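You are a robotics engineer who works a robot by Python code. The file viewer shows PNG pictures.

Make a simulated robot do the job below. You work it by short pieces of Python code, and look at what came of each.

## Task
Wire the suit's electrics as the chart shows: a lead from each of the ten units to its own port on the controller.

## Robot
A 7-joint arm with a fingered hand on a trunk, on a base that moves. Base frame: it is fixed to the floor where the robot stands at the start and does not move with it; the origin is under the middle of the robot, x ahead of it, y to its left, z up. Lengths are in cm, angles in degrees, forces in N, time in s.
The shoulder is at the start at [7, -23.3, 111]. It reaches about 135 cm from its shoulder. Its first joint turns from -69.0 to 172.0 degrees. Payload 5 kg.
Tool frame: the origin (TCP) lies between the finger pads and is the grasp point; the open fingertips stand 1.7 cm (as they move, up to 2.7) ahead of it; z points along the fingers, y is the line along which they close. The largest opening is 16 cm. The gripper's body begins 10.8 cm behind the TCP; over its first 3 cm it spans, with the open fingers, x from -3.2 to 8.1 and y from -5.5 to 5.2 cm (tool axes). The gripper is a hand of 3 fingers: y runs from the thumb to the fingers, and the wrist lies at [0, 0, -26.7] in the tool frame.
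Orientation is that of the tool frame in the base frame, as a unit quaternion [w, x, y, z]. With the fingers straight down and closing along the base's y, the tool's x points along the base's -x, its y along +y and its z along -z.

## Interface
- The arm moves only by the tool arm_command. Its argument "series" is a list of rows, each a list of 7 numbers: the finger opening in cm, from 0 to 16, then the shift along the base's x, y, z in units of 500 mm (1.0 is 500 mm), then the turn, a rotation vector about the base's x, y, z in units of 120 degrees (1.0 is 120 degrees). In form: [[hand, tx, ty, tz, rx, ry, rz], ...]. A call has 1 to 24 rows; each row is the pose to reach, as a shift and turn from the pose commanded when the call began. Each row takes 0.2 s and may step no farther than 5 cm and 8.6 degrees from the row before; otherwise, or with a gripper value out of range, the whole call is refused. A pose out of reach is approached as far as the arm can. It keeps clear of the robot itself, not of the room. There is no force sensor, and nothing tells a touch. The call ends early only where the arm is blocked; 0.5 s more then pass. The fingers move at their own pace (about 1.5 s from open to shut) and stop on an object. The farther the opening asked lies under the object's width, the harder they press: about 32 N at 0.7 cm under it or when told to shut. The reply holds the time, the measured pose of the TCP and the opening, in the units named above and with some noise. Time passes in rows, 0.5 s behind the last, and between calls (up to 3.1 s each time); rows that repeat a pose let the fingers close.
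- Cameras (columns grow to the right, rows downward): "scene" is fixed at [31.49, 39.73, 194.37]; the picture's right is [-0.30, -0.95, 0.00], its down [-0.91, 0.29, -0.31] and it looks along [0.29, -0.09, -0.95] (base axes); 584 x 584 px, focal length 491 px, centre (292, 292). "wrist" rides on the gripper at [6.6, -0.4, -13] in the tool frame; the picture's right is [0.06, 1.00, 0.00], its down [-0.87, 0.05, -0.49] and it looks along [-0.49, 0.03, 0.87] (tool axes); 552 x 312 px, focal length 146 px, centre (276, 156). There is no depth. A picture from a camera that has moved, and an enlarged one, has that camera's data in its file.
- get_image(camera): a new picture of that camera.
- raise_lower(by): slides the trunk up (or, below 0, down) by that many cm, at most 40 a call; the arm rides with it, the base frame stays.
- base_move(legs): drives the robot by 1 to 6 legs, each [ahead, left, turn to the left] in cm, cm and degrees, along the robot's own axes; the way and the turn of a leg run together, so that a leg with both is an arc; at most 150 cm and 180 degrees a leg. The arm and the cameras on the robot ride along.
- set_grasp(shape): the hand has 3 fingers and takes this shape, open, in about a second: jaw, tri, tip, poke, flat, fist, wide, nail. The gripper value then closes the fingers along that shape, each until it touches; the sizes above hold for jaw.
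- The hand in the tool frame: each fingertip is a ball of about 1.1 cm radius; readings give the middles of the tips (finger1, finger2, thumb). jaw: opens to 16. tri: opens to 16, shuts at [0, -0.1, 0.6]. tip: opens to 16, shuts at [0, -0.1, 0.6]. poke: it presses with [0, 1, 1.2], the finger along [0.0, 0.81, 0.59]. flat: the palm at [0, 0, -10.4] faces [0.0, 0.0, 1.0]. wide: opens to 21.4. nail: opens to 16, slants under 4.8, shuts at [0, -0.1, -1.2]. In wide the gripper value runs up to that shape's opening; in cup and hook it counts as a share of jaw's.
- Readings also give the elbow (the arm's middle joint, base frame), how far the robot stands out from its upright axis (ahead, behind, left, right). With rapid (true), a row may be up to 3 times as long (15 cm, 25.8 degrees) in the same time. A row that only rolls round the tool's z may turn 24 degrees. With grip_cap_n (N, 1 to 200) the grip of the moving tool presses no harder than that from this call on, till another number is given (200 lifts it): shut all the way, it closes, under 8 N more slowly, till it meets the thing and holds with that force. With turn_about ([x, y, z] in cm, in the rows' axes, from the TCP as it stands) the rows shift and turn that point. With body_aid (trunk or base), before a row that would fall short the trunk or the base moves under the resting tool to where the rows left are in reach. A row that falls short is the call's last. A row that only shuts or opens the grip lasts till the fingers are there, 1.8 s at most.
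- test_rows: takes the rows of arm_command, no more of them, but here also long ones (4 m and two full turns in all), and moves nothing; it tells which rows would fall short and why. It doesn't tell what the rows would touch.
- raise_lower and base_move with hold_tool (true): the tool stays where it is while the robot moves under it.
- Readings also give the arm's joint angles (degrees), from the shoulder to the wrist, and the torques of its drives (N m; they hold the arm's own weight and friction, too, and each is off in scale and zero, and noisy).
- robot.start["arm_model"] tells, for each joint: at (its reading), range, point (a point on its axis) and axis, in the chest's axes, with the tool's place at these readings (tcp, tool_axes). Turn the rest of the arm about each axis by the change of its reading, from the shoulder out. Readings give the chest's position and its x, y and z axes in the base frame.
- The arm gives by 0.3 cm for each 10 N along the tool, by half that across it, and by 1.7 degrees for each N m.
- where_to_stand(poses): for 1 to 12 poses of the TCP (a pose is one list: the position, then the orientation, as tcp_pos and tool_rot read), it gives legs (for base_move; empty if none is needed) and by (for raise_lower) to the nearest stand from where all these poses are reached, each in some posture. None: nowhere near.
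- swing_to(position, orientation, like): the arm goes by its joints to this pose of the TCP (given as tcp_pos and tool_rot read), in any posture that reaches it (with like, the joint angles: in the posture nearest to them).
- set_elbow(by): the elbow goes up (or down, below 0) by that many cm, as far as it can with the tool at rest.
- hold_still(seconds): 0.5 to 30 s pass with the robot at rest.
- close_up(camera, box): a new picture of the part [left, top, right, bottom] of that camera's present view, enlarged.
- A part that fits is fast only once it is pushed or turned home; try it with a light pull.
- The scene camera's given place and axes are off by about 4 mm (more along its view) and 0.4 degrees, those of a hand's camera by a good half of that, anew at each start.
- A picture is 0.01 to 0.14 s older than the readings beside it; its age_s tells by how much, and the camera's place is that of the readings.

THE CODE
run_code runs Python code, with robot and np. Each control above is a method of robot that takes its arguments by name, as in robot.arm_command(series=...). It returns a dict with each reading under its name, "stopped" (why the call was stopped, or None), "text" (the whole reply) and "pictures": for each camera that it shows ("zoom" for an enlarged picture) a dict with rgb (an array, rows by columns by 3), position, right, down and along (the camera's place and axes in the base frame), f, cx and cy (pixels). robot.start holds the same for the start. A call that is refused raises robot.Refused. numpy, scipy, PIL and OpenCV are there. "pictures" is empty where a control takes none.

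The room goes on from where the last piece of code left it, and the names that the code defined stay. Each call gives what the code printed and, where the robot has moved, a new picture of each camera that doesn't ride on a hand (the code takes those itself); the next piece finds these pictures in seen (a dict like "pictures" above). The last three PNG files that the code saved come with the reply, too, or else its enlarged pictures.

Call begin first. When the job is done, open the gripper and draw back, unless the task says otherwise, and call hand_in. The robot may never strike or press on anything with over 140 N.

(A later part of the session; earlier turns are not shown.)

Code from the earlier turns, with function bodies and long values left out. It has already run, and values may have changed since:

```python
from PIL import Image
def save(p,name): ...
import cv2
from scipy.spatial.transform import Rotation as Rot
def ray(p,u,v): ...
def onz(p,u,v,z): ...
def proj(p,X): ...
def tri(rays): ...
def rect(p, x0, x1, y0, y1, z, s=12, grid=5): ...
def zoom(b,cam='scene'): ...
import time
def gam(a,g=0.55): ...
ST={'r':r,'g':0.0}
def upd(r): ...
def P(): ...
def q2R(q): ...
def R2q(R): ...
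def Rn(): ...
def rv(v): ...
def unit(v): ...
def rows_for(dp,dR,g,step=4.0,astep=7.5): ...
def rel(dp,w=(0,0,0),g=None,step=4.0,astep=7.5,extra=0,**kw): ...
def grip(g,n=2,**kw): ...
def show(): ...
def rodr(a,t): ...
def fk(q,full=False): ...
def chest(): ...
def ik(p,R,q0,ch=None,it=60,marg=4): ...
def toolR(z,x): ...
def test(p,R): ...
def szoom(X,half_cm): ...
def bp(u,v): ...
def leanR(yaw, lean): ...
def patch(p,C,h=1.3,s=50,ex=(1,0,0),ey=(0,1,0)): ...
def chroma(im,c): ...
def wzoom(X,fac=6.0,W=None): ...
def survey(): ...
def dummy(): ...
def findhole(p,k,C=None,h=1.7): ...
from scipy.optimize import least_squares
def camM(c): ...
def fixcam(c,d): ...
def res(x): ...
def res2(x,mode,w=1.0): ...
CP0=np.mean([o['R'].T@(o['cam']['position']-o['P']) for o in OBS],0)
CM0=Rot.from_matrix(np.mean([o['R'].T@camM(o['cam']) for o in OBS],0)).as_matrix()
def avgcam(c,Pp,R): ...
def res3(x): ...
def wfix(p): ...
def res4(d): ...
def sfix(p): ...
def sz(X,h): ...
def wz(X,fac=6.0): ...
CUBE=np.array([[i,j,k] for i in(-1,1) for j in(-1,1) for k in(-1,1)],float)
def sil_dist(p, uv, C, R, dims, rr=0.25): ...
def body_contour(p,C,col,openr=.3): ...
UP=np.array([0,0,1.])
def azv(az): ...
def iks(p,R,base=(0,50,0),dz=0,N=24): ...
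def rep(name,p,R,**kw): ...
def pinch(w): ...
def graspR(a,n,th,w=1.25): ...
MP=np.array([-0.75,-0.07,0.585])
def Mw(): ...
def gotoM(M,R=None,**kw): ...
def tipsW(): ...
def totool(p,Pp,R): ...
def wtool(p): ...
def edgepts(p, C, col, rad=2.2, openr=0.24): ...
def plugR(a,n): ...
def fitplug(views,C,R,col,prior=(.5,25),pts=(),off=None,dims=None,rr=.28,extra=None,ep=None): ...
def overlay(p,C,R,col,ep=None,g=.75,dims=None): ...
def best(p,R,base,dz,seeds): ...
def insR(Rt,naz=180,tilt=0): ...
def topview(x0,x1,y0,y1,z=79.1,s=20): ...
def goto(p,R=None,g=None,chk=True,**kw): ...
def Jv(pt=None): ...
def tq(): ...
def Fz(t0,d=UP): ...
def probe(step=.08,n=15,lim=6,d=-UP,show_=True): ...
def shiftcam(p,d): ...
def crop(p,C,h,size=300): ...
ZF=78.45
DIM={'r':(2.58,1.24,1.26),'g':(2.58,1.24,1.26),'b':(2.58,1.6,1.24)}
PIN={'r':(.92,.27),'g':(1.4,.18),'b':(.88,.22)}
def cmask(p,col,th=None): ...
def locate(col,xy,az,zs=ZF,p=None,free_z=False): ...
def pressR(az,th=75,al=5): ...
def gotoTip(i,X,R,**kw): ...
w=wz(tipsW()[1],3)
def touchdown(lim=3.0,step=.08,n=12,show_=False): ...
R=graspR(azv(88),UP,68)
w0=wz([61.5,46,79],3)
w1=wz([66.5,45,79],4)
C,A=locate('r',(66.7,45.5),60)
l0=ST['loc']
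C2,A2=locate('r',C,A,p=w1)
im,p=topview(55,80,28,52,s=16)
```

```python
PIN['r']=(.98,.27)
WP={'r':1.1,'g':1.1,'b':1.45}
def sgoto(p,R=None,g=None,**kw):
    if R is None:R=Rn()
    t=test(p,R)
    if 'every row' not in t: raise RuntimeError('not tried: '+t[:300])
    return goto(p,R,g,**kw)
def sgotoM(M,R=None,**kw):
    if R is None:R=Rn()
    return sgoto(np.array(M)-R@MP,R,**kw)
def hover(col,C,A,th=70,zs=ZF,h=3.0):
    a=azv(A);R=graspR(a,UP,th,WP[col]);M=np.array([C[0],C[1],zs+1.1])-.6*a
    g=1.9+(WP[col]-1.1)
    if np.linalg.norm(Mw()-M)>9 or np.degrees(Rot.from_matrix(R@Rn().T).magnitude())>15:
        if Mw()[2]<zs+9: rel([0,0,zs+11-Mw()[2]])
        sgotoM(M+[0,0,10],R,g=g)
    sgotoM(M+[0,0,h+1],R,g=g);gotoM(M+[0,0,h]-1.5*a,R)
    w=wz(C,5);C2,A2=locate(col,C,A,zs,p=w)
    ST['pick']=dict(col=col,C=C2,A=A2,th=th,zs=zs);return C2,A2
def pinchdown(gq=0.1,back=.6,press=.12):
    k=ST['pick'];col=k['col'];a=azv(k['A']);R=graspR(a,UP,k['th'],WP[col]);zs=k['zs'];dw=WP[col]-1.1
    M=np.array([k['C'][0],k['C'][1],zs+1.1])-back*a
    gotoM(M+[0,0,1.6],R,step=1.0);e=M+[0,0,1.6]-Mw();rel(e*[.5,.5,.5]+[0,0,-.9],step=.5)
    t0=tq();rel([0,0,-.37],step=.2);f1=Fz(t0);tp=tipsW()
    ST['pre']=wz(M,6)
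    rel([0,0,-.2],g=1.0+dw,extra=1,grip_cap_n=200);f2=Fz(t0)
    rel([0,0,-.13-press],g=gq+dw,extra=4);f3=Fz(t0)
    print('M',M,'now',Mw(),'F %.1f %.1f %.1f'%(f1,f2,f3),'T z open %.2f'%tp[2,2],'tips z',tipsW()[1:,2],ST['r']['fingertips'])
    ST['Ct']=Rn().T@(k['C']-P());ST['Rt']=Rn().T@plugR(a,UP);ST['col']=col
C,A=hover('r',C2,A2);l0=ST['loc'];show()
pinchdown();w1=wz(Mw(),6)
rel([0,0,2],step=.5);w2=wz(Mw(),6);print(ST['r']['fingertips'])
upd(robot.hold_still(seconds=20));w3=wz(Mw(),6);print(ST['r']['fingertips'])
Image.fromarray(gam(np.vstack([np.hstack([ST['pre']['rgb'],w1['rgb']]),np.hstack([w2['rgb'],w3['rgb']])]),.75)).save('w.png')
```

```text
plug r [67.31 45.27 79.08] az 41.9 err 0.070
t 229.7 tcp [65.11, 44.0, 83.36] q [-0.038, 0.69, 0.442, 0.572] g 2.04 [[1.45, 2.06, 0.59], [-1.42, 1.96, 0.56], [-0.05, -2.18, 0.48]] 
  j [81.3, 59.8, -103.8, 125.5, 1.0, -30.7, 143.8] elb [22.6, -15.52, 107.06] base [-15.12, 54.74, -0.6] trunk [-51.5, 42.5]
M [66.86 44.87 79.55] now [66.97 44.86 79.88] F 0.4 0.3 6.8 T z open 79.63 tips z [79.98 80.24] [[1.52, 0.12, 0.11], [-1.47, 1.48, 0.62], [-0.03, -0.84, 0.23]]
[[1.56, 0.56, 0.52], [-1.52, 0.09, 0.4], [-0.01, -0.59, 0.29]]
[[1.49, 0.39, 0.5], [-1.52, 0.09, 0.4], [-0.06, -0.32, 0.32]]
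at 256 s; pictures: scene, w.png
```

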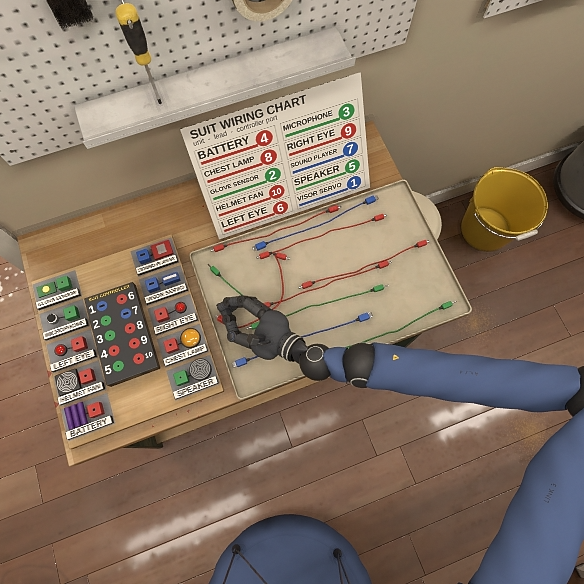

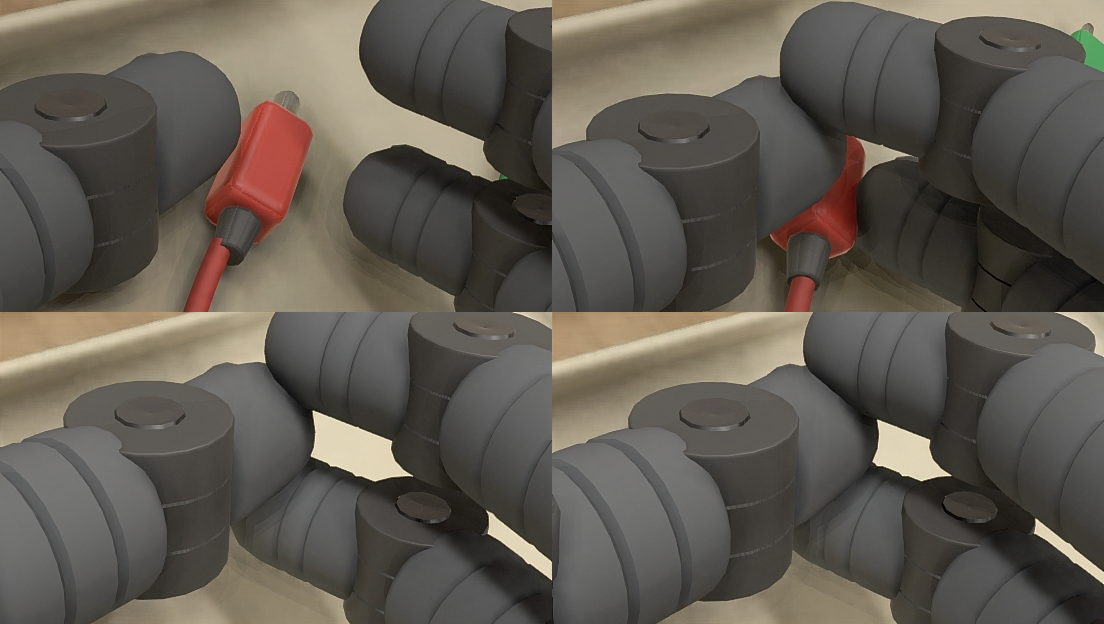

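```python
rel([0,0,2],g=2.2);rel([-1.2,-1,0])
w=wz([67.2,45.2,79.1],4);C,A=locate('r',(67.2,45.2),40,p=w)
Image.fromarray(np.hstack([ST['loc'],w['rgb'][:300]])).save('w.png')
```

```text
Traceback (most recent call last):
  File "code40", line 3, in <module>
    w=wz([67.2,45.2,79.1],4);C,A=locate('r',(67.2,45.2),40,p=w)
                                 ~~~~~~^^^^^^^^^^^^^^^^^^^^^^^^
  File "code35", line 15, in locate
    c0=onz(q,*ct.mean(0),C0[2]);best=None
              ^^^^^^^
AttributeError: 'NoneType' object has no attribute 'mean'
at 259 s; pictures: scene, 378_zoom.png
```

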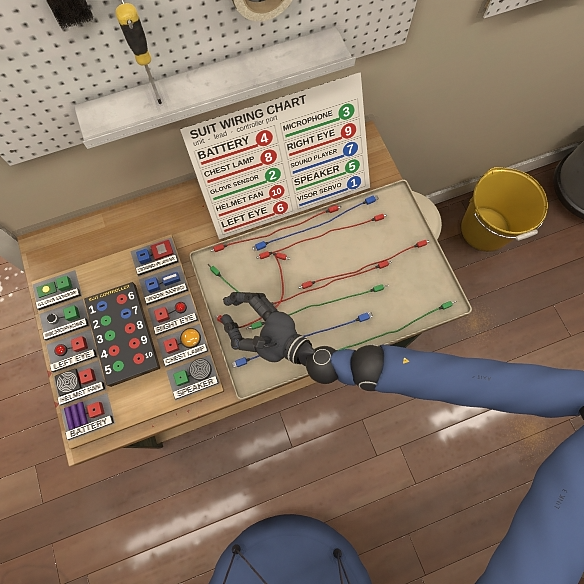

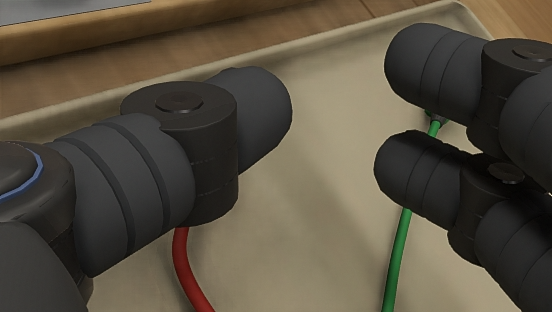

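```python
rel([-1,0,2],g=8)
w=wz([66,46.5,79.1],4);C,A=locate('r',(66,46.5),40,p=w)
Image.fromarray(np.hstack([ST['loc'],w['rgb'][:300]])).save('w.png')
```

```text
plug r [65.41 46.51 79.08] az 48.5 err 0.082
at 260 s; pictures: scene, w.png
```

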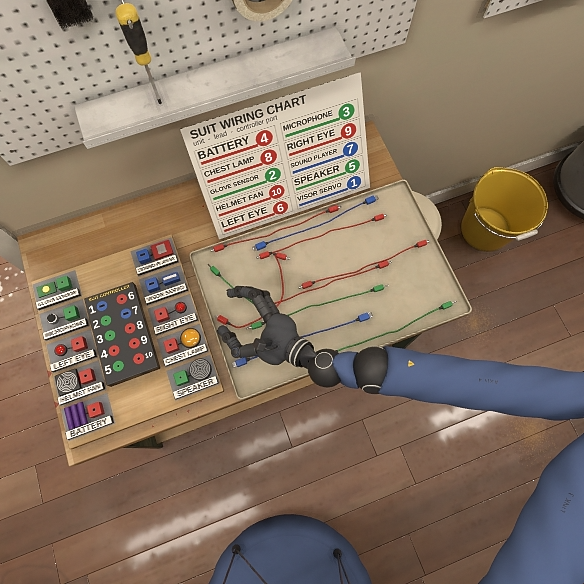

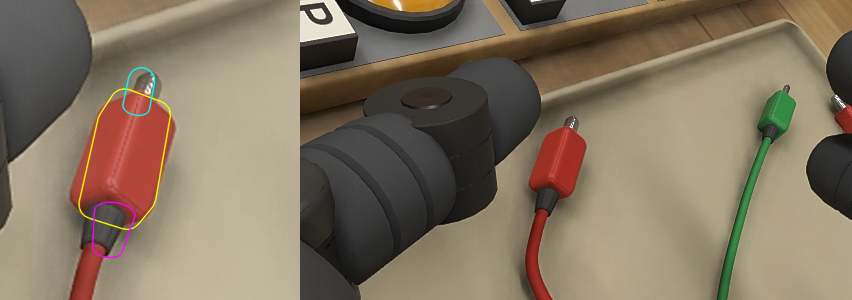

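```python
def fitfree(col,C0,az,views,zs=ZF):
    C0=np.array(C0,float);qs=[crop(p,C0,3,300) for p in views];ep=[]
    for q in qs:
        ct,fr=edgepts(q,C0,col);im=q['rgb'].astype(float)
        tg=np.roll(ct,-2,0)-np.roll(ct,2,0);nr=np.stack([tg[:,1],-tg[:,0]],1);nr/=np.linalg.norm(nr,axis=1)[:,None]+1e-9
        if np.mean(((ct-ct.mean(0))*nr).sum(1))<0:nr=-nr
        o=np.clip((ct+nr*6).astype(int),0,299);px=im[o[:,1],o[:,0]]
        fr=((px[:,0]-px[:,2])/(px[:,0]+px[:,2]+1)>.09)&(px.mean(1)>45)&~cmask(q,col)[o[:,1],o[:,0]]
        ep.append((ct,fr))
    best=None
    for roll in(-25,0,25):
        r_=fitplug(qs,C0,rv([0,0,az])@rv([roll,0,0]),col,prior=(1,60),off=[.06]*len(qs),ep=ep)
        if best is None or r_[3].cost<best[3].cost:best=r_
    C,R,EP,s=best;e=Rot.from_matrix(R).as_euler('ZYX',degrees=True)
    print('free fit',C,'az,pitch,roll',e,'cost %.1f'%s.cost)
    ST['loc']=np.hstack([overlay(q,C,R,col,x) for q,x in zip(qs,EP)]);return C,R
c=sz(C,11)
Cf,Rf=fitfree('r',C,A,[w,c]);Image.fromarray(ST['loc']).save('w.png')
```

```text
free fit [65.16 46.48 79.26] az,pitch,roll [42.59  3.29 26.24] cost 5.2
at 260 s; pictures: w.png
```

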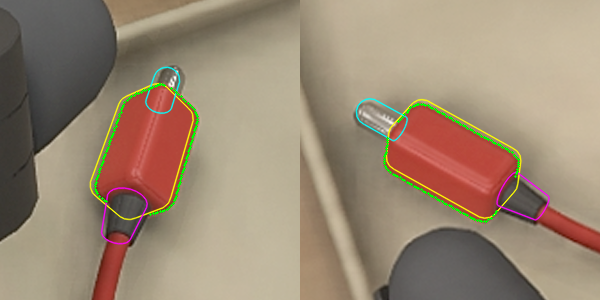

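```python
R=graspR(azv(80),UP,68)
gotoTip(2,[62,45.5,85],R,g=3);gotoTip(2,[62.2,45.9,81.0],R,step=1.5);gotoTip(2,[62.2,45.9,80.0],R,step=.5);gotoTip(2,[62.2,45.9,79.62],R,step=.3)
rel([1.0,0,0],step=.3);rel([2.6,-1.6,0],step=.3);rel([-.6,.3,0]);rel([-1,0,4],step=1.5,g=8)
w=wz([67.5,44.5,79.1],5);c=sz([67.5,44.5,79.1],11)
C,A=locate('r',(67.5,44.8),40,p=w)
Cf,Rf=fitfree('r',C,A,[w,c]);Image.fromarray(np.hstack([ST['loc'],w['rgb'][:300]])).save('w.png')
```

```text
plug r [66.69 46.29 79.08] az 36.6 err 0.008
free fit [66.73 46.35 78.94] az,pitch,roll [36.31 -0.58 -0.69] cost 5.3
at 270 s; pictures: scene, w.png
```

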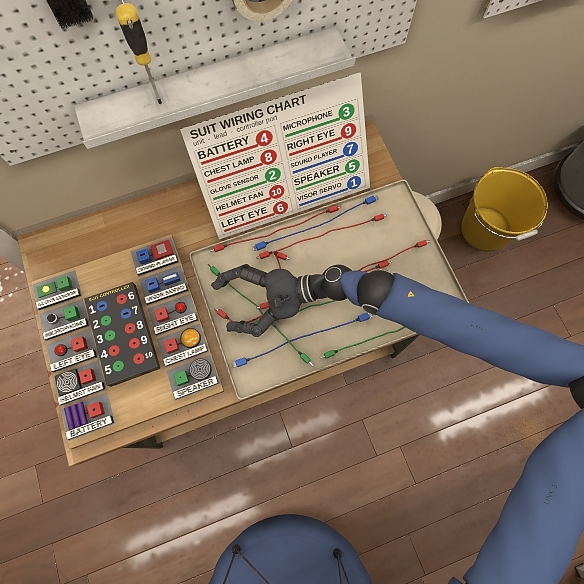

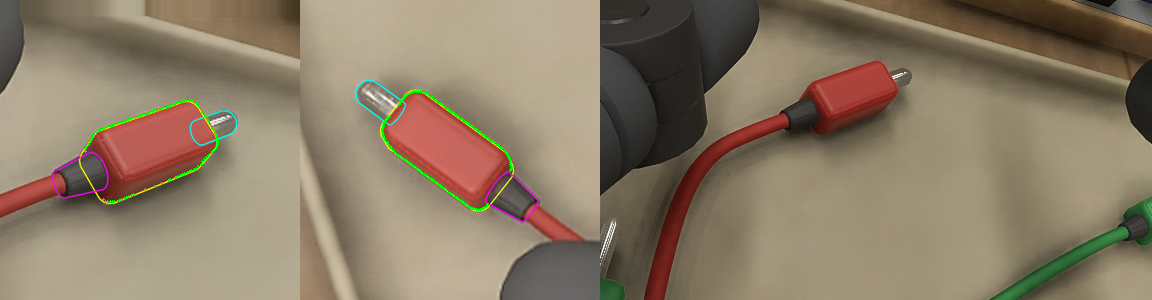

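```python
rel([0,-5,10]);upd(robot.base_move(legs=[[0,-35,0]]));show()
upd(robot.set_grasp(shape='nail'));ST['g']=16
sgoto([62,2,96],leanR(235,0),g=8);sgoto([69,-6,88],leanR(270,0));show()
w=wz([69.3,-6.8,79.1],5);C,A=locate('r',(69.3,-6.8),-88,p=w)
Image.fromarray(np.hstack([ST['loc'],w['rgb'][:300]])).save('w.png')
```

```text
STOPPED: stopped in leg 1: the robot was blocked (the scanner: something stands in the base's way); the commanded pose is now the measured one
t 277.8 tcp [66.46, 9.32, 95.13] q [-0.235, 0.506, 0.656, 0.509] g 7.96 [[1.46, 4.99, 0.55], [-1.48, 5.02, 0.64], [-0.02, -5.16, 0.48]] 
  j [103.8, 61.5, -108.0, 106.4, -15.8, 32.3, 143.4] elb [20.89, -46.49, 114.43] base [-15.39, 24.69, -0.1] trunk [-47.4, 46.6]
t 284.6 tcp [68.89, -6.02, 88.26] q [0.001, 0.709, -0.706, -0.003] g 8.02 [[1.53, 4.97, 0.72], [-1.51, 4.98, 0.68], [-0.04, -5.15, 0.53]] 
  j [127.2, 33.0, -133.8, 91.7, -67.7, 29.7, -37.9] elb [31.81, -27.18, 135.59] base [-15.39, 24.68, -0.1] trunk [-47.4, 46.6]
plug r [69.21 -6.72 79.08] az -86.8 err 0.015
at 285 s; pictures: scene, w.png
```

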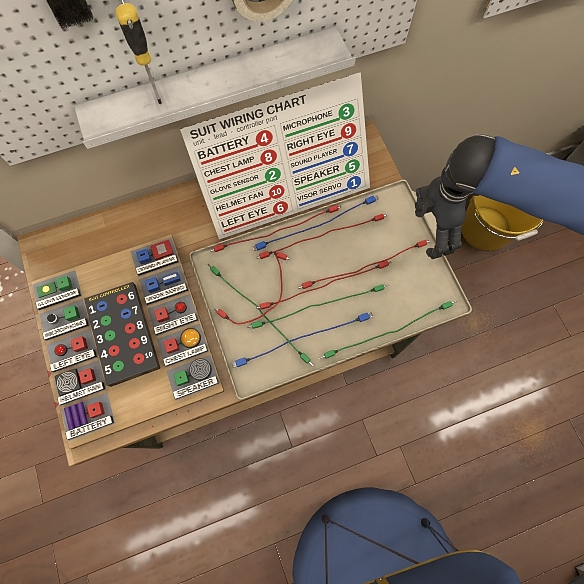

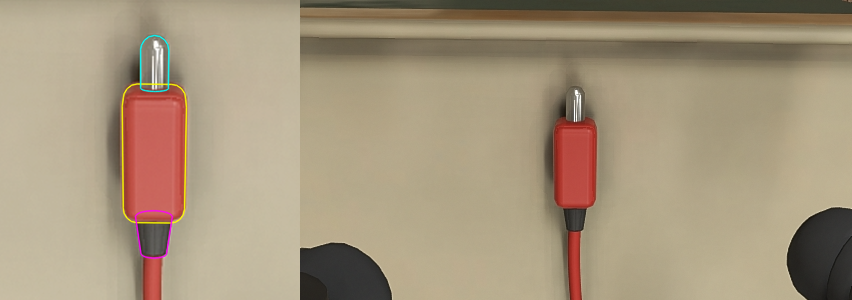

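```python
R=leanR(A,0)
grip(2.3,3);print(ST['r']['fingertips'])
goto([C[0],C[1],81],R,step=2);goto([C[0],C[1],79.4],R,step=.8);goto([C[0],C[1],79.1],R)
o=probe(.1,10,3.0);print(P(),tipsW())
w0=wz(C,6)
grip(0,4,grip_cap_n=5);print(ST['r']['fingertips'],ST['r']['grip_width'],P());w1=wz(C,6)
rel([0,0,2.4],step=.8);print(ST['r']['fingertips'],ST['r']['grip_width']);w2=wz(P()+[0,0,.5],6)
upd(robot.hold_still(seconds=10));print(ST['r']['fingertips']);w3=wz(P()+[0,0,.5],6)
Image.fromarray(gam(np.vstack([np.hstack([w0['rgb'],w1['rgb']]),np.hstack([w2['rgb'],w3['rgb']])]),.75)).save('w.png')
```

```text
[[1.57, 2.11, -1.26], [-1.46, 2.05, -1.13], [0.1, -2.34, -1.25]]
[(78.43, 0.4), (78.38, -0.5), (78.28, -0.3), (78.15, 0.3), (78.07, -0.5), (77.93, -0.5), (77.91, 0.7), (77.69, -2.1), (77.68, 0.5), (77.66, 3.9)]
[69.25 -6.53 78.24] [[67.17 -8.08 79.42]
 [67.   -5.13 79.43]
 [71.59 -6.5  79.49]]
[[1.48, 1.53, -1.33], [-1.49, 1.49, -1.4], [0.02, -1.79, -1.4]] 1.14 [69.19 -6.67 78.12]
[[1.53, 1.54, -1.19], [-1.48, 1.51, -1.21], [0.02, -1.79, -1.4]] 1.05
[[1.53, 1.54, -1.19], [-1.55, 1.41, -1.15], [0.0, -1.79, -1.2]]
at 307 s; pictures: scene, w.png
```

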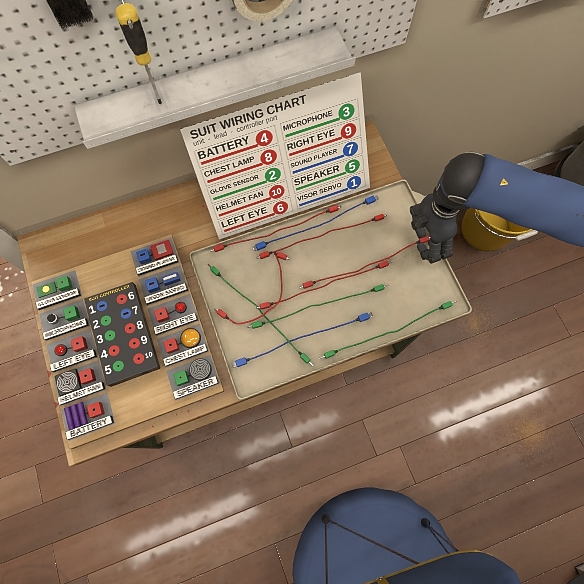

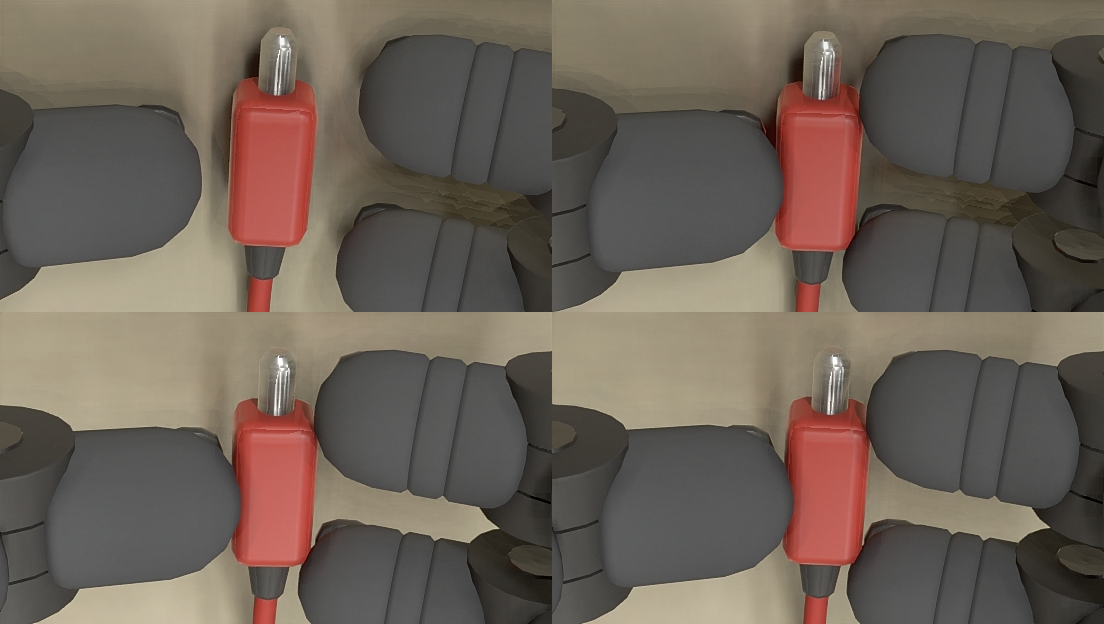

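```python
rel([0,3,6],step=1);rel([1,12,12],step=1.2);print(ST['r']['fingertips']);w1=wz(P()+[0,0,.5],6)
rel([2,8,9],step=1.2);print(ST['r']['fingertips']);show();w2=wz(P()+[0,0,.5],6)
W=wfix(robot.get_image(camera='wrist')['pictures']['wrist'])
Image.fromarray(gam(np.vstack([np.hstack([w1['rgb'],w2['rgb']])]),.75)).save('w.png');save(W,'W.png')
c=sz([72,20,88],18);save(c,'c.png')
```

```text
[[1.53, 1.54, -1.19], [-1.55, 1.41, -1.15], [-0.06, -1.69, -1.29]]
[[1.49, 1.51, -1.06], [-1.55, 1.41, -1.15], [-0.06, -1.69, -1.29]]
t 315.4 tcp [72.34, 16.31, 107.49] q [0.0, 0.727, -0.687, -0.001] g 0.88 [[1.49, 1.51, -1.06], [-1.55, 1.41, -1.15], [-0.06, -1.69, -1.29]] 
  j [134.2, 10.9, -130.3, 75.1, -74.5, 48.7, -38.4] elb [33.4, -6.63, 145.28] base [-15.39, 24.68, -0.1] trunk [-47.4, 46.6]
at 316 s; pictures: scene, w.png, W.png, c.png
```

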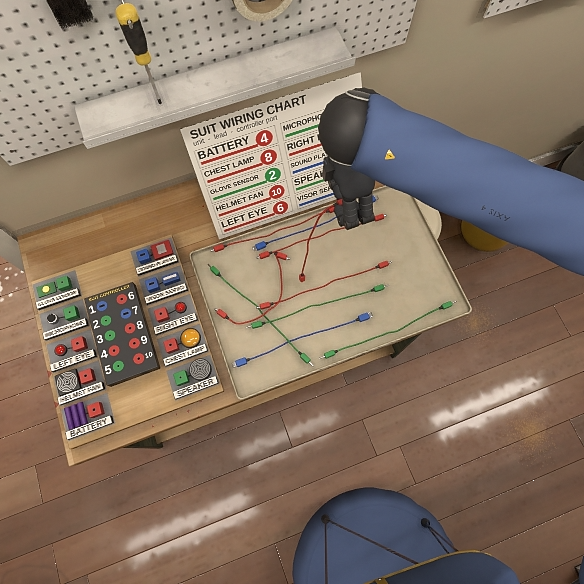

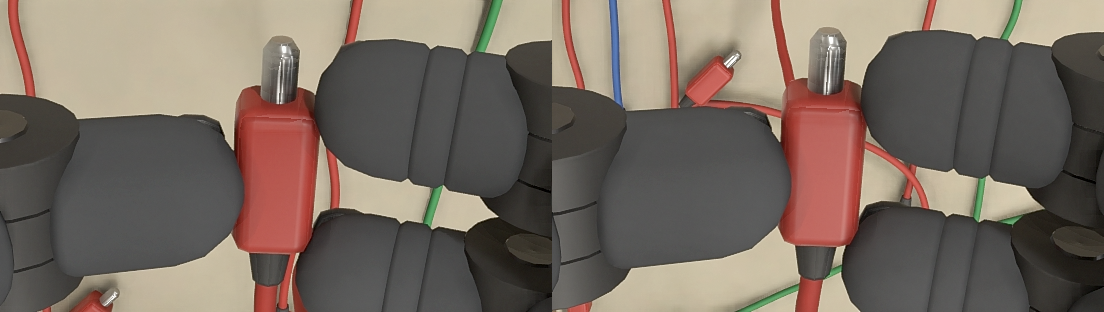

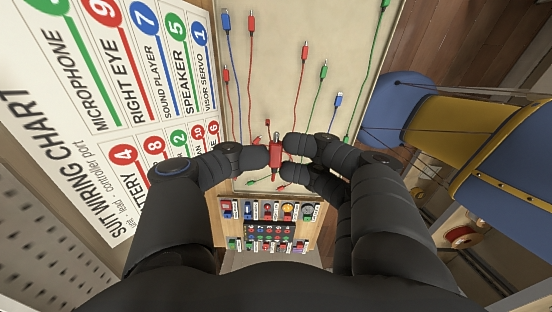

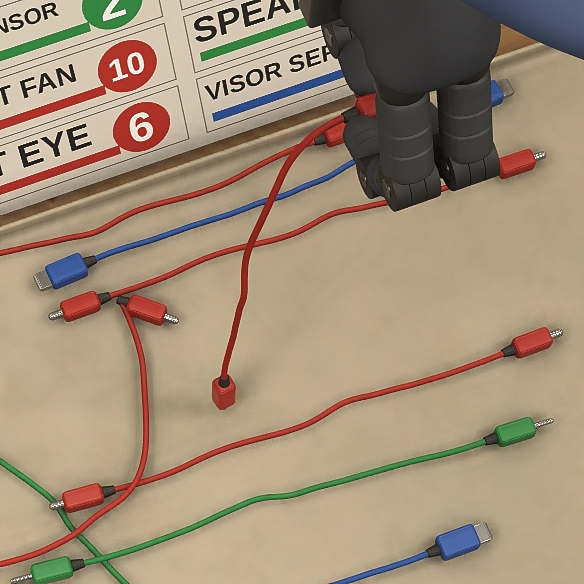

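```python
rel([1,-2,1.5],step=.7);upd(robot.hold_still(seconds=1))
goto([73,-4,84],step=1.2);goto([73,-7,80],step=.8);goto([73,-7,78.6],step=.5)
grip(2.6,3);rel([0,0,6],step=2);rel([-6,-6,8]);
im,p=topview(55,88,-12,40,s=14);Image.fromarray(im).save('t.png')
```

```text
at 334 s; pictures: scene, t.png
```

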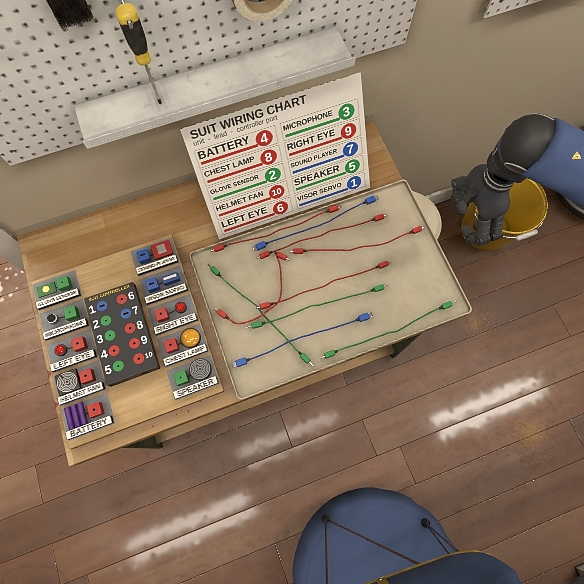

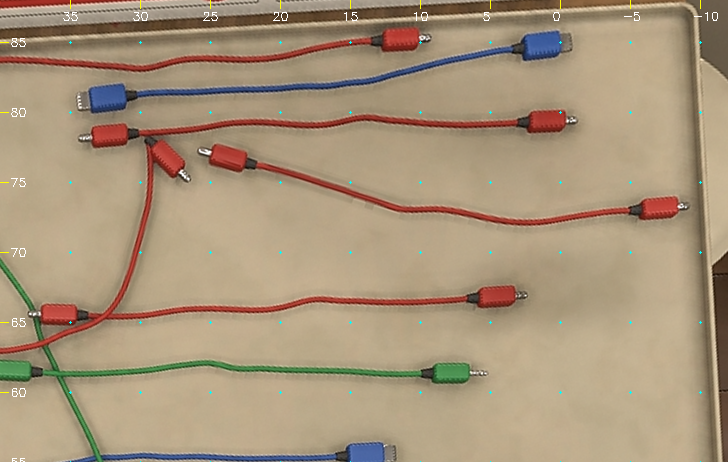

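```python
upd(robot.set_grasp(shape='tip'));ST['g']=16
C,A=locate('r',(76.8,23.5),76)
R=pressR(80,70,8)
sgoto([68,5,98],leanR(180,0),g=2.5);sgoto([74,18,92],R)
a=azv(A);b=np.cross(a,UP);X=C+2.05*b-0.2*a
gotoTip(1,[X[0],X[1],82],R,step=2);gotoTip(1,[X[0],X[1],80.5],R,step=.7);gotoTip(1,[X[0],X[1],79.95],R,step=.3);print(tipsW())
rel([-1.3,0,-.1],step=.3);rel([-3.2,-.5,-.2],step=.3);rel([.5,0,0]);rel([0,0,4],step=1.5,g=8)
w=wz([73,23,79.1],4);C,A=locate('r',(73,23),85,p=w)
Image.fromarray(np.hstack([ST['loc'],w['rgb'][:300]])).save('w.png');show()
```

```text
plug r [76.71 23.7  79.08] az 75.6 err 0.013
[[78.37 24.   82.83]
 [78.54 23.01 80.02]
 [73.84 24.02 80.84]]
plug r [72.61 24.06 79.08] az 89.4 err 0.025
t 350.3 tcp [72.15, 22.71, 85.11] q [-0.338, 0.591, 0.568, 0.463] g 7.97 [[1.42, 5.02, 0.82], [-1.5, 5.01, 0.66], [-0.09, -5.2, 0.55]] 
  j [73.5, 47.0, -75.9, 96.6, -31.6, 24.5, 149.0] elb [31.3, -37.15, 97.53] base [-15.39, 24.68, -0.1] trunk [-47.4, 46.6]
at 350 s; pictures: scene, w.png
```

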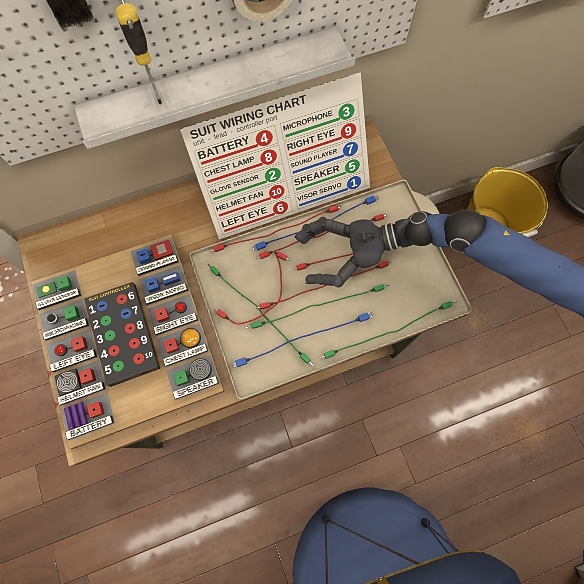

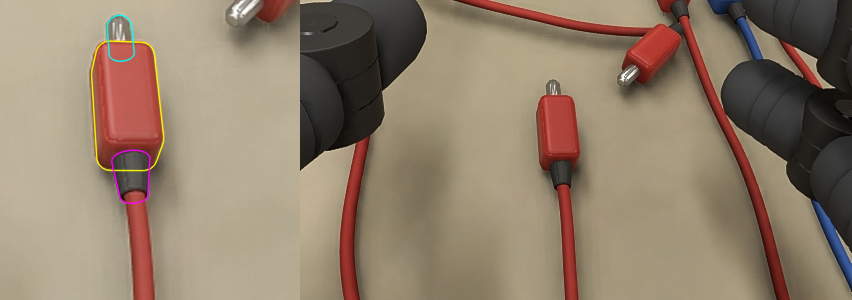

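```python
WP={'r':1.42,'g':1.42,'b':1.8}
def pinchdown(cap=6,back=.6,press=3.5):
    k=ST['pick'];col=k['col'];a=azv(k['A']);R=graspR(a,UP,k['th'],WP[col]);zs=k['zs'];dw=(WP[col]-1.42)*1.08
    M=np.array([k['C'][0],k['C'][1],zs+1.1])-back*a
    gotoM(M+[0,0,1.6],R,g=1.8+dw,step=1.0);e=M+[0,0,1.6]-Mw();rel(e*.5+[0,0,-1.05],step=.5)
    w=wz(M,6);C2,A2=locate(col,k['C'],k['A'],zs,p=w);d=C2-k['C'];d[2]=0
    if np.linalg.norm(d)<.35: rel(d*.7,g=1.25+dw,extra=1)
    else: print('odd',d);grip(1.25+dw)
    o=probe(.08,12,press,show_=False);print('floor',o[-3:],tipsW()[1:,2])
    ST['pre']=wz(M,6)
    grip(0,4,grip_cap_n=cap)
    print('M',M,'now',Mw(),'tips z',tipsW()[1:,2],ST['r']['fingertips'])
    ST['Ct']=Rn().T@(k['C']-P());ST['Rt']=Rn().T@plugR(a,UP);ST['col']=col
def hover(col,C,A,th=67,zs=ZF,h=3.0):
    a=azv(A);R=graspR(a,UP,th,WP[col]);M=np.array([C[0],C[1],zs+1.1])-.6*a
    if np.linalg.norm(Mw()-M)>9 or np.degrees(Rot.from_matrix(R@Rn().T).magnitude())>35:
        if Mw()[2]<zs+9: rel([0,0,zs+11-Mw()[2]])
        sgotoM(M+[0,0,10],R,g=6)
    sgotoM(M+[0,0,h+1.5],R,g=6);gotoM(M+[0,0,h+.5],R)
    w=wz(C,5);C2,A2=locate(col,C,A,zs,p=w)
    ST['pick']=dict(col=col,C=C2,A=A2,th=th,zs=zs);return C2,A2
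upd(robot.set_elbow(by=12))
C,A=hover('r',C,A);show()
pinchdown();w1=wz(Mw(),6)
rel([0,0,2],step=.5);w2=wz(Mw(),6);print(ST['r']['fingertips'])
upd(robot.hold_still(seconds=30));w3=wz(Mw(),6);print(ST['r']['fingertips'])
Image.fromarray(gam(np.vstack([np.hstack([ST['pre']['rgb'],w1['rgb']]),np.hstack([w2['rgb'],w3['rgb']])]),.75)).save('w.png')
```

```text
plug r [72.59 24.1  79.08] az 89.4 err 0.013
t 354.0 tcp [72.38, 23.36, 83.89] q [-0.277, 0.463, 0.694, 0.477] g 6.0 [[1.44, 3.93, 0.58], [-1.52, 4.0, 0.61], [-0.01, -4.18, 0.57]] 
  j [95.4, 43.2, -111.7, 92.8, -8.4, 35.3, 140.1] elb [35.07, -34.45, 112.03] base [-15.39, 24.68, -0.1] trunk [-48.4, 45.6]
plug r [72.57 24.14 79.08] az 89.7 err 0.054
floor [(79.54, 1.9), (79.53, 3.1), (79.5, 5.8)] [79.65 79.55]
M [72.59 23.5  79.55] now [72.47 23.57 79.52] tips z [79.51 79.71] [[1.51, 0.49, 0.49], [-1.52, 1.56, 0.65], [0.03, -1.41, 0.38]]
[[1.5, 0.38, 0.65], [-1.52, 1.56, 0.65], [0.03, -1.41, 0.38]]
[[1.56, 0.3, 0.48], [-1.54, 1.44, 0.76], [0.03, -1.41, 0.38]]
at 395 s; pictures: scene, w.png
```

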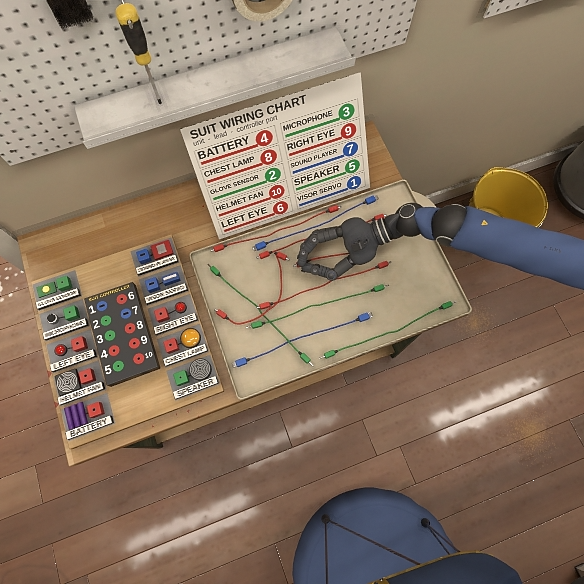

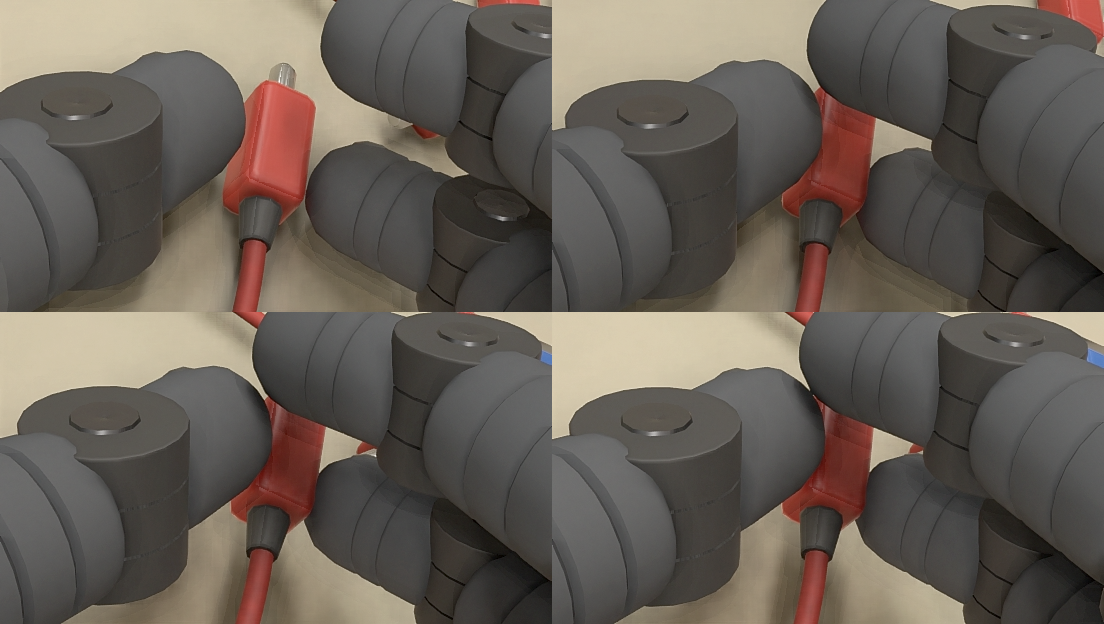

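```python
def sview(h=5):
    # scene close-up of the held plug, in tool axes; pose averaged over the two readings
    W=robot.get_image(camera='wrist')['pictures']['wrist'];ac=avgcam(W,P(),Rn())
    Ra=camM(ac)@CM0.T;Pa=ac['position']-Ra@CP0
    return totool(sz(P()+Rn()@ST['Ct'],h),Pa,Ra)
def wview(): return wtool(wzoom(P()+Rn()@ST['Ct'],6))
def measure(views,offs,name='m.png',prior=(.4,15)):
    col=ST['col'];qs=[crop(p,ST['Ct']+.3*ST['Rt'][:,0],3.0,330) for p in views]
    C,R,EP,s=fitplug(qs,ST['Ct'],ST['Rt'],col,off=offs,prior=prior)
    ST['Ct'],ST['Rt']=C,R;ft=np.array(ST['r']['fingertips'])
    loc=(ft-C)@R
    print('Ct',C,'axis',R[:,0],'change',s.x[:6],'cost %.1f'%s.cost,'\n tips in plug frame (a,b,n): G',loc[0],'F',loc[1],'T',loc[2])
    Image.fromarray(np.hstack([overlay(q,C,R,col,e) for q,e in zip(qs,EP)])).save(name)
R0_=Rn();M0=Mw();v1=sview();vw=wview()
gotoM(M0+[0,0,4],R0_);gotoM(M0+[0,0,6],rv([0,-70,0])@R0_,astep=5);v2=sview();vw2=wview()
gotoM(M0+[0,0,4],R0_,astep=5)
measure([v1,v2,vw,vw2],[.04,.04,.02,.02]);show()
```

```text
Ct [-0.92 -0.18  1.32] axis [0.42 0.17 0.89] change [ 0.05 -0.11  0.08  8.41 -3.89 -0.04] cost 162.1 
 tips in plug frame (a,b,n): G [0.37 1.02 2.44] F [-0.49 -1.63  0.64] T [-0.65  1.63  0.47]
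t 403.7 tcp [72.18, 23.31, 86.14] q [-0.277, 0.458, 0.698, 0.476] g 0.24 [[1.56, 0.3, 0.48], [-1.54, 1.44, 0.76], [0.03, -1.41, 0.38]] 
  j [96.1, 43.6, -110.2, 93.1, -10.3, 35.8, 139.8] elb [34.46, -34.62, 113.16] base [-15.39, 24.68, -0.1] trunk [-48.4, 45.6]
at 404 s; pictures: scene, m.png
```

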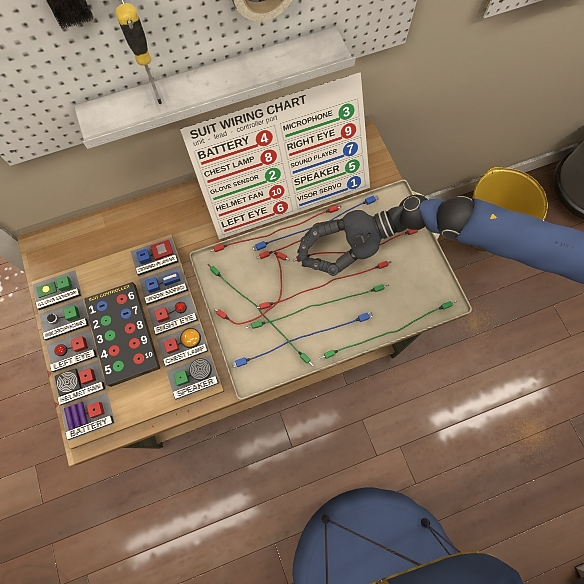

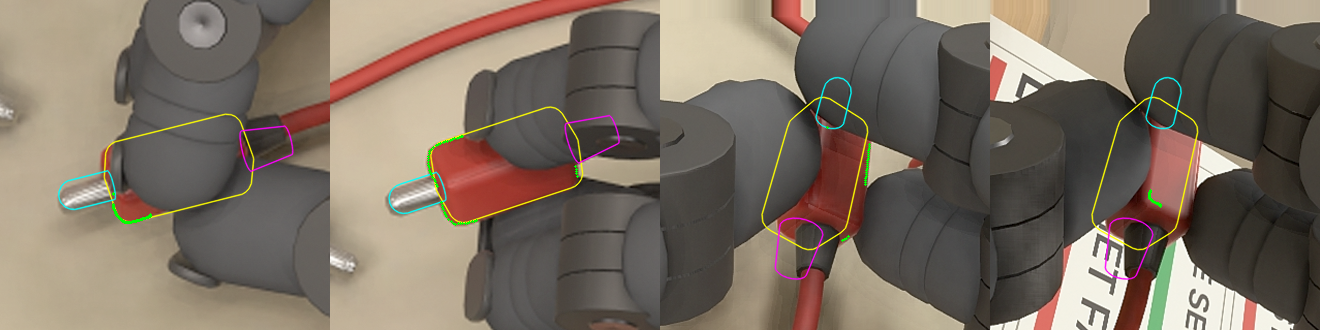

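```python
def parts(col):
    L,Wd,H=DIM[col];h=L/2;pl,pr=PIN[col];t=np.linspace(0,2*np.pi,20,endpoint=False);circ=np.stack([0*t,np.cos(t),np.sin(t)],1)
    body=(CUBE*(np.array(DIM[col])/2-.24),.24)
    if col=='b': pin=(np.vstack([CUBE*[(pl-.2)/2,.58,pr-.02]+[h+(pl-.2)/2,0,0],CUBE[:4]*[0,.5,pr-.1]+[h+pl-.02,0,0]]),.02)
    else: pin=(np.array([[h-.1,0,0],[h+pl-pr,0,0]]),pr)
    rel_=(np.vstack([circ*.38+[-h,0,0],circ*.27+[-h-.8,0,0]]),0.0)
    return [body,pin,rel_]
def fingercaps(ft):
    G,F,T=np.array(ft);c=[]
    for X in(G,F):
        D=X+[0,1.9,-1.45];Q=np.array([X[0],5.0,-4.8]);c+=[(X,D,1.12),(D+[.6,0,0],D-[.6,0,0],1.25),(D,Q,1.2),(X+[.35,0,1.15],X+[-.35,0,1.15],.4)]
    D=T+[0,-1.5,-1.9];c+=[(T,D,1.12),(D+[.6,0,0],D-[.6,0,0],1.25),(D,np.array([0,-5.3,-5]),1.25),(T+[.35,.1,1.15],T+[-.35,.1,1.15],.4)]
    return c
def hidden(X,o,caps,C,R,col,own,marg=.08):
    d=o-X;d/=np.linalg.norm(d,axis=1)[:,None];ts=np.r_[np.arange(.1,3,.1),np.arange(3,9,.3)];Y=X[:,None]+d[:,None]*ts[None,:,None];h=np.zeros(len(X),bool)
    for A_,B_,r in caps:
        E=B_-A_;t=np.clip(((Y-A_)@E)/(E@E),0,1);h|=(np.linalg.norm(Y-A_-t[...,None]*E,axis=2)<r+marg).any(1)
    L=(Y-C)@R
    if own!=0: h|=(np.abs(L)<np.array(DIM[col])/2+(.04 if own==1 else -.12)).all(2).any(1)
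    if own==0:
        pl,pr=PIN[col];hh=DIM[col][0]/2
        h|=((L[...,0]>hh-.1)&(L[...,0]<hh+pl)&(np.abs(L[...,1])<(.68 if col=='b' else pr+.08))&(np.abs(L[...,2])<pr+.08)).any(1)
        h|=((L[...,0]<-hh+.1)&(L[...,0]>-hh-2.5)&(np.linalg.norm(L[...,1:],axis=2)<.45)).any(1)
    return h
def outline(p,C,R,V,r,ds=.09):
    o=np.array(p['position']);w=unit(C-o);e1=unit(np.cross(w,p['down']));e2=np.cross(w,e1);X=C+V@R.T;D=(C-o)@w
    v=np.stack([(X-o)@e1,(X-o)@e2],1)/((X-o)@w)[:,None]*D
    idx=[0,1] if len(V)==2 else list(cv2.convexHull(v.astype(np.float32),returnPoints=False,clockwise=False).ravel())
    if len(idx)>2:
        h=v[idx]
        if np.sum(h[:,0]*np.roll(h[:,1],-1)-h[:,1]*np.roll(h[:,0],-1))<0:idx=idx[::-1]
    Lp=[];N=[];n=len(idx);ang=[]
    for k in range(n):
        e=v[idx[(k+1)%n]]-v[idx[k]];ang.append(np.arctan2(-e[0],e[1]))
    for k in range(n):
        i,j=idx[k],idx[(k+1)%n];l=np.linalg.norm(v[j]-v[i]);m=int(l/ds+.5)
        for t in (np.arange(m)+.5)/max(m,1):Lp.append(V[i]*(1-t)+V[j]*t);N.append(ang[k])
        da=(ang[(k+1)%n]-ang[k])%(2*np.pi);m=int(da*r/ds*1.3+.5) if da<3.3 else 0
        for t in (np.arange(m)+.5)/max(m,1):Lp.append(V[j]);N.append(ang[k]+da*t)
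    N=np.array(N);return np.array(Lp),np.outer(np.cos(N),e1)+np.outer(np.sin(N),e2)
def samp(im,uv): return cv2.remap(im,(uv[...,0]-.5).astype(np.float32),(uv[...,1]-.5).astype(np.float32),cv2.INTER_LINEAR,borderMode=cv2.BORDER_REPLICATE)
def colourness(c,col):
    r,g,b=c[...,0]+6,c[...,1]+6,c[...,2]+6
    return {'r':(r-g-.6*np.maximum(g-b,0))/(r+g)/.35,'g':(g-r)/(g+r)/.3,'b':(b-r)/(b+r)/.3}[col]
def edgefit(views,C,R,col,offs,caps=None,prior=(.4,12),ranges=(.4,.3,.2,.12,.1),extra=None):
    C0,R0__=C.copy(),R.copy();D=np.zeros((len(views),3));ims=[cv2.GaussianBlur(p['rgb'].astype(np.float32),(0,0),.7) for p in views]
    x=np.zeros(6+2*len(views));pr=np.r_[np.ones(3)*prior[0],np.ones(3)*prior[1],np.repeat(np.maximum(offs,.005),2)]
    def pose(x,j): return C0+x[:3]+x[6+2*j]*np.array(views[j]['right'])+x[7+2*j]*np.array(views[j]['down']),R0__@rv(x[3:6])
    for rg in ranges:
        data=[]
        for j,p in enumerate(views):
            Cj,Rj=pose(x,j);o=np.array(p['position'])
            for k,(V,r) in enumerate(parts(col)):
                L,N=outline(p,Cj,Rj,V,r);X=Cj+L@Rj.T+N*r
                ok=~hidden(X,o,(caps[j] if caps else []),Cj,Rj,col,k)
                if k==1: ok&=((X-Cj)@Rj[:,0])>DIM[col][0]/2+.08
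                if k==2: ok&=(np.abs(N@Rj[:,0])<.35)
                if not ok.any():continue
                L,N,X=L[ok],N[ok],X[ok];ts=np.arange(-rg-.06,rg+.061,.015)
                c=samp(ims[j],proj(p,X[:,None]+N[:,None]*ts[None,:,None]))
                if k==0:
                    f=np.clip(colourness(c,col),0,1);g=f[:,:-6]-f[:,6:];th=.3
                    lg=np.log(c+12);g2=np.linalg.norm(lg[:,:-6]-lg[:,6:],axis=2);g=g*(1+.5*np.clip(g2,0,1))
                else:
                    lg=np.log(c+12);g=np.linalg.norm(lg[:,:-6]-lg[:,6:],axis=2);th=.16 if k==1 else .3
                    if k==2:g=g*((lg[:,6:]-lg[:,:-6]).max(2)>0)*(colourness(c[:,:-6],col)<.5)
                tt=ts[3:-3];off=[];keep=[]
                for i in range(len(L)):
                    gi=g[i];pk=[m for m in range(1,len(gi)-1) if gi[m]>=gi[m-1] and gi[m]>gi[m+1] and gi[m]>max(th,(.3 if k==1 else .6)*gi.max())]
                    if not pk:continue
                    m=pk[-1] if k==1 else min(pk,key=lambda m:abs(tt[m]))
                    off.append(tt[m]);keep.append(i)
                if keep:data.append((j,k,L[keep],N[keep],X[keep]+N[keep]*np.array(off)[:,None],r))
        sc=max(.025,rg/5)
        def f(x):
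            out=[x/pr]
            for j,k,L,N,Y,r in data:
                Cj,Rj=pose(x,j);o=np.array(views[j]['position']);Xi=Cj+L@Rj.T;ry=Y-o;ry/=np.linalg.norm(ry,axis=1)[:,None]
                Nn=N-ry*(N*ry).sum(1)[:,None];d=(((Y-Xi)*Nn).sum(1)-r)/sc
                out.append(np.sign(d)*np.sqrt(np.log1p(d*d))*(.6,.7,.5)[k])
            if extra:out.append(extra(C0+x[:3],R0__@rv(x[3:6])))
            return np.concatenate(out)
        s=least_squares(f,x,x_scale=np.r_[[.1]*3,[4]*3,[.05]*2*len(views)],max_nfev=15);x=s.x
    pics=[]
    for j,p in enumerate(views):
        Cj,Rj=pose(x,j);im=overlay(p,Cj,Rj,col)
        for jj,k,L,N,Y,r in data:
            if jj==j:
                for q in proj(p,Y):cv2.circle(im,(int(q[0]),int(q[1])),1,(0,255,0),-1)
        pics.append(im)
    try: cov=np.linalg.inv(s.jac.T@s.jac)
    except: cov=np.eye(len(x))
    return C0+x[:3],R0__@rv(x[3:6]),x,pics,np.sqrt(np.diag(cov))
def measure(views,offs,name='m.png',prior=(.4,12),size=300):
    col=ST['col'];qs=[crop(p,ST['Ct']+.2*ST['Rt'][:,0],3.0,size) for p in views];ft=np.array(ST['r']['fingertips'])
    def ex(C,R):
        l=(ft-C)@R;return np.array([(l[1,1]+l[2,1])/2/.12,(l[1,0]-l[2,0])/.8,(l[1,2]-l[2,2])/.6])
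    C,R,x,pics,sd=edgefit(qs,ST['Ct'],ST['Rt'],col,offs,[fingercaps(ft)]*len(qs),prior,extra=ex)
    ST['Ct'],ST['Rt']=C,R;loc=(ft-C)@R
    print('tip',(C+R[:,0]*(DIM[col][0]/2+PIN[col][0])),'axis',R[:,0],'change',x[:6],'offs',x[6:],'sd',sd[:6],'\n in plug frame (a,b,n): G',loc[0],'F',loc[1],'T',loc[2])
    if name:Image.fromarray(np.hstack(pics)).save(name)
    return pics
Rg=graspR(azv(90),UP,67,1.42);ST['Ct']=MP+Rg.T@(0.6*azv(90)-.5*UP);ST['Rt']=Rg.T@plugR(azv(90),UP)
t0=time.time();measure([v1,v2,vw,vw2],[.05,.05,.02,.02]);print(time.time()-t0)
```

```text
tip [0.02 0.14 3.39] axis [0.4  0.07 0.91] change [ 0.04  0.17 -0.01  3.14 -0.13  3.51] offs [-0.01  0.06 -0.03  0.05  0.01  0.01  0.    0.  ] sd [0.03 0.02 0.04 2.93 0.52 0.33] 
 in plug frame (a,b,n): G [0.24 0.91 2.44] F [-0.66 -1.52  0.37] T [-0.59  1.76  0.47]
1.271399974822998
at 404 s; pictures: m.png
```

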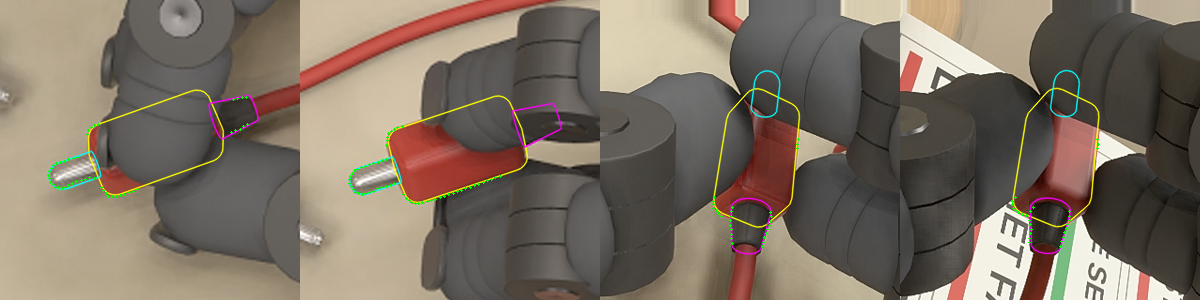

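```python
def tipT(): return ST['Ct']+ST['Rt'][:,0]*(DIM[ST['col']][0]/2+PIN[ST['col']][0])
def slip(update=False):
    col=ST['col'];q=crop(wview(),ST['Ct']+.2*ST['Rt'][:,0],3.0,300);ft=np.array(ST['r']['fingertips'])
    ref=ST.get('ref')
    g=lambda im:cv2.GaussianBlur(np.clip(colourness(im.astype(np.float32),col),0,1),(0,0),1)
    C,R,x,pics,sd=edgefit([q],ST['Ct'],ST['Rt'],col,[.01],[fingercaps(ft)],(.1,6),ranges=(.3,.2,.1))
    d=C+R[:,0]*(DIM[col][0]/2+PIN[col][0])-tipT()
    print('slip',x[:6],'tip moves',d,ft[1:].tolist())
    if update:ST['Ct'],ST['Rt']=C,R
    return overlay(q,ST['Ct'],ST['Rt'],col)
def strip(ims,name): Image.fromarray(np.hstack(ims)).save(name)
upd(robot.base_move(legs=[[0,33,0]],hold_tool=True));show();s1=slip()
Ri=insR(ST['Rt'])
rel([0,-3,3],step=1.5);sgotoM([72,17,92],Ri,step=1.5,astep=5);s2=slip()
gotoM([72,10,100],Ri,step=1.5);s3=slip()
gotoM([72,8,106],Ri,step=1);s4=slip();show()
strip([s1,s2,s3,s4],'m.png')
save(robot.get_image(camera='wrist')['pictures']['wrist'],'W.png')
```

```text
t 411.0 tcp [71.99, 23.35, 86.02] q [-0.28, 0.461, 0.694, 0.476] g 0.24 [[1.56, 0.3, 0.48], [-1.54, 1.44, 0.76], [0.03, -1.41, 0.38]] 
  j [101.2, 59.0, -118.1, 80.4, -17.9, 62.8, 125.3] elb [23.07, -11.44, 114.46] base [-15.04, 58.56, -0.5] trunk [-49.1, 44.9]
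slip [-0.    0.03 -0.   -1.04 -2.61 -0.1 ] tip moves [ 0.08  0.08 -0.04] [[-1.54, 1.44, 0.76], [0.03, -1.41, 0.38]]
slip [ 0.05  0.07  0.03 -0.07 -2.82 -5.47] tip moves [0.04 0.31 0.  ] [[-1.57, 1.41, 0.59], [0.03, -1.41, 0.38]]
slip [ 0.02  0.07  0.01 -1.05 -2.81 -5.83] tip moves [ 0.01  0.33 -0.01] [[-1.57, 1.41, 0.59], [0.03, -1.41, 0.38]]
slip [ 0.01  0.02  0.01  2.46 -2.47 -9.54] tip moves [-0.1   0.39 -0.01] [[-1.52, 1.51, 0.75], [0.03, -1.41, 0.38]]
t 421.7 tcp [71.15, 7.57, 106.18] q [0.207, -0.238, 0.949, 0.014] g 0.16 [[1.56, 0.3, 0.48], [-1.52, 1.51, 0.75], [0.03, -1.41, 0.38]] 
  j [135.0, 56.4, -122.1, 90.4, -72.4, 17.9, 5.7] elb [16.97, -10.2, 132.45] base [-15.04, 58.55, -0.5] trunk [-49.1, 44.9]
at 422 s; pictures: scene, m.png, W.png
```

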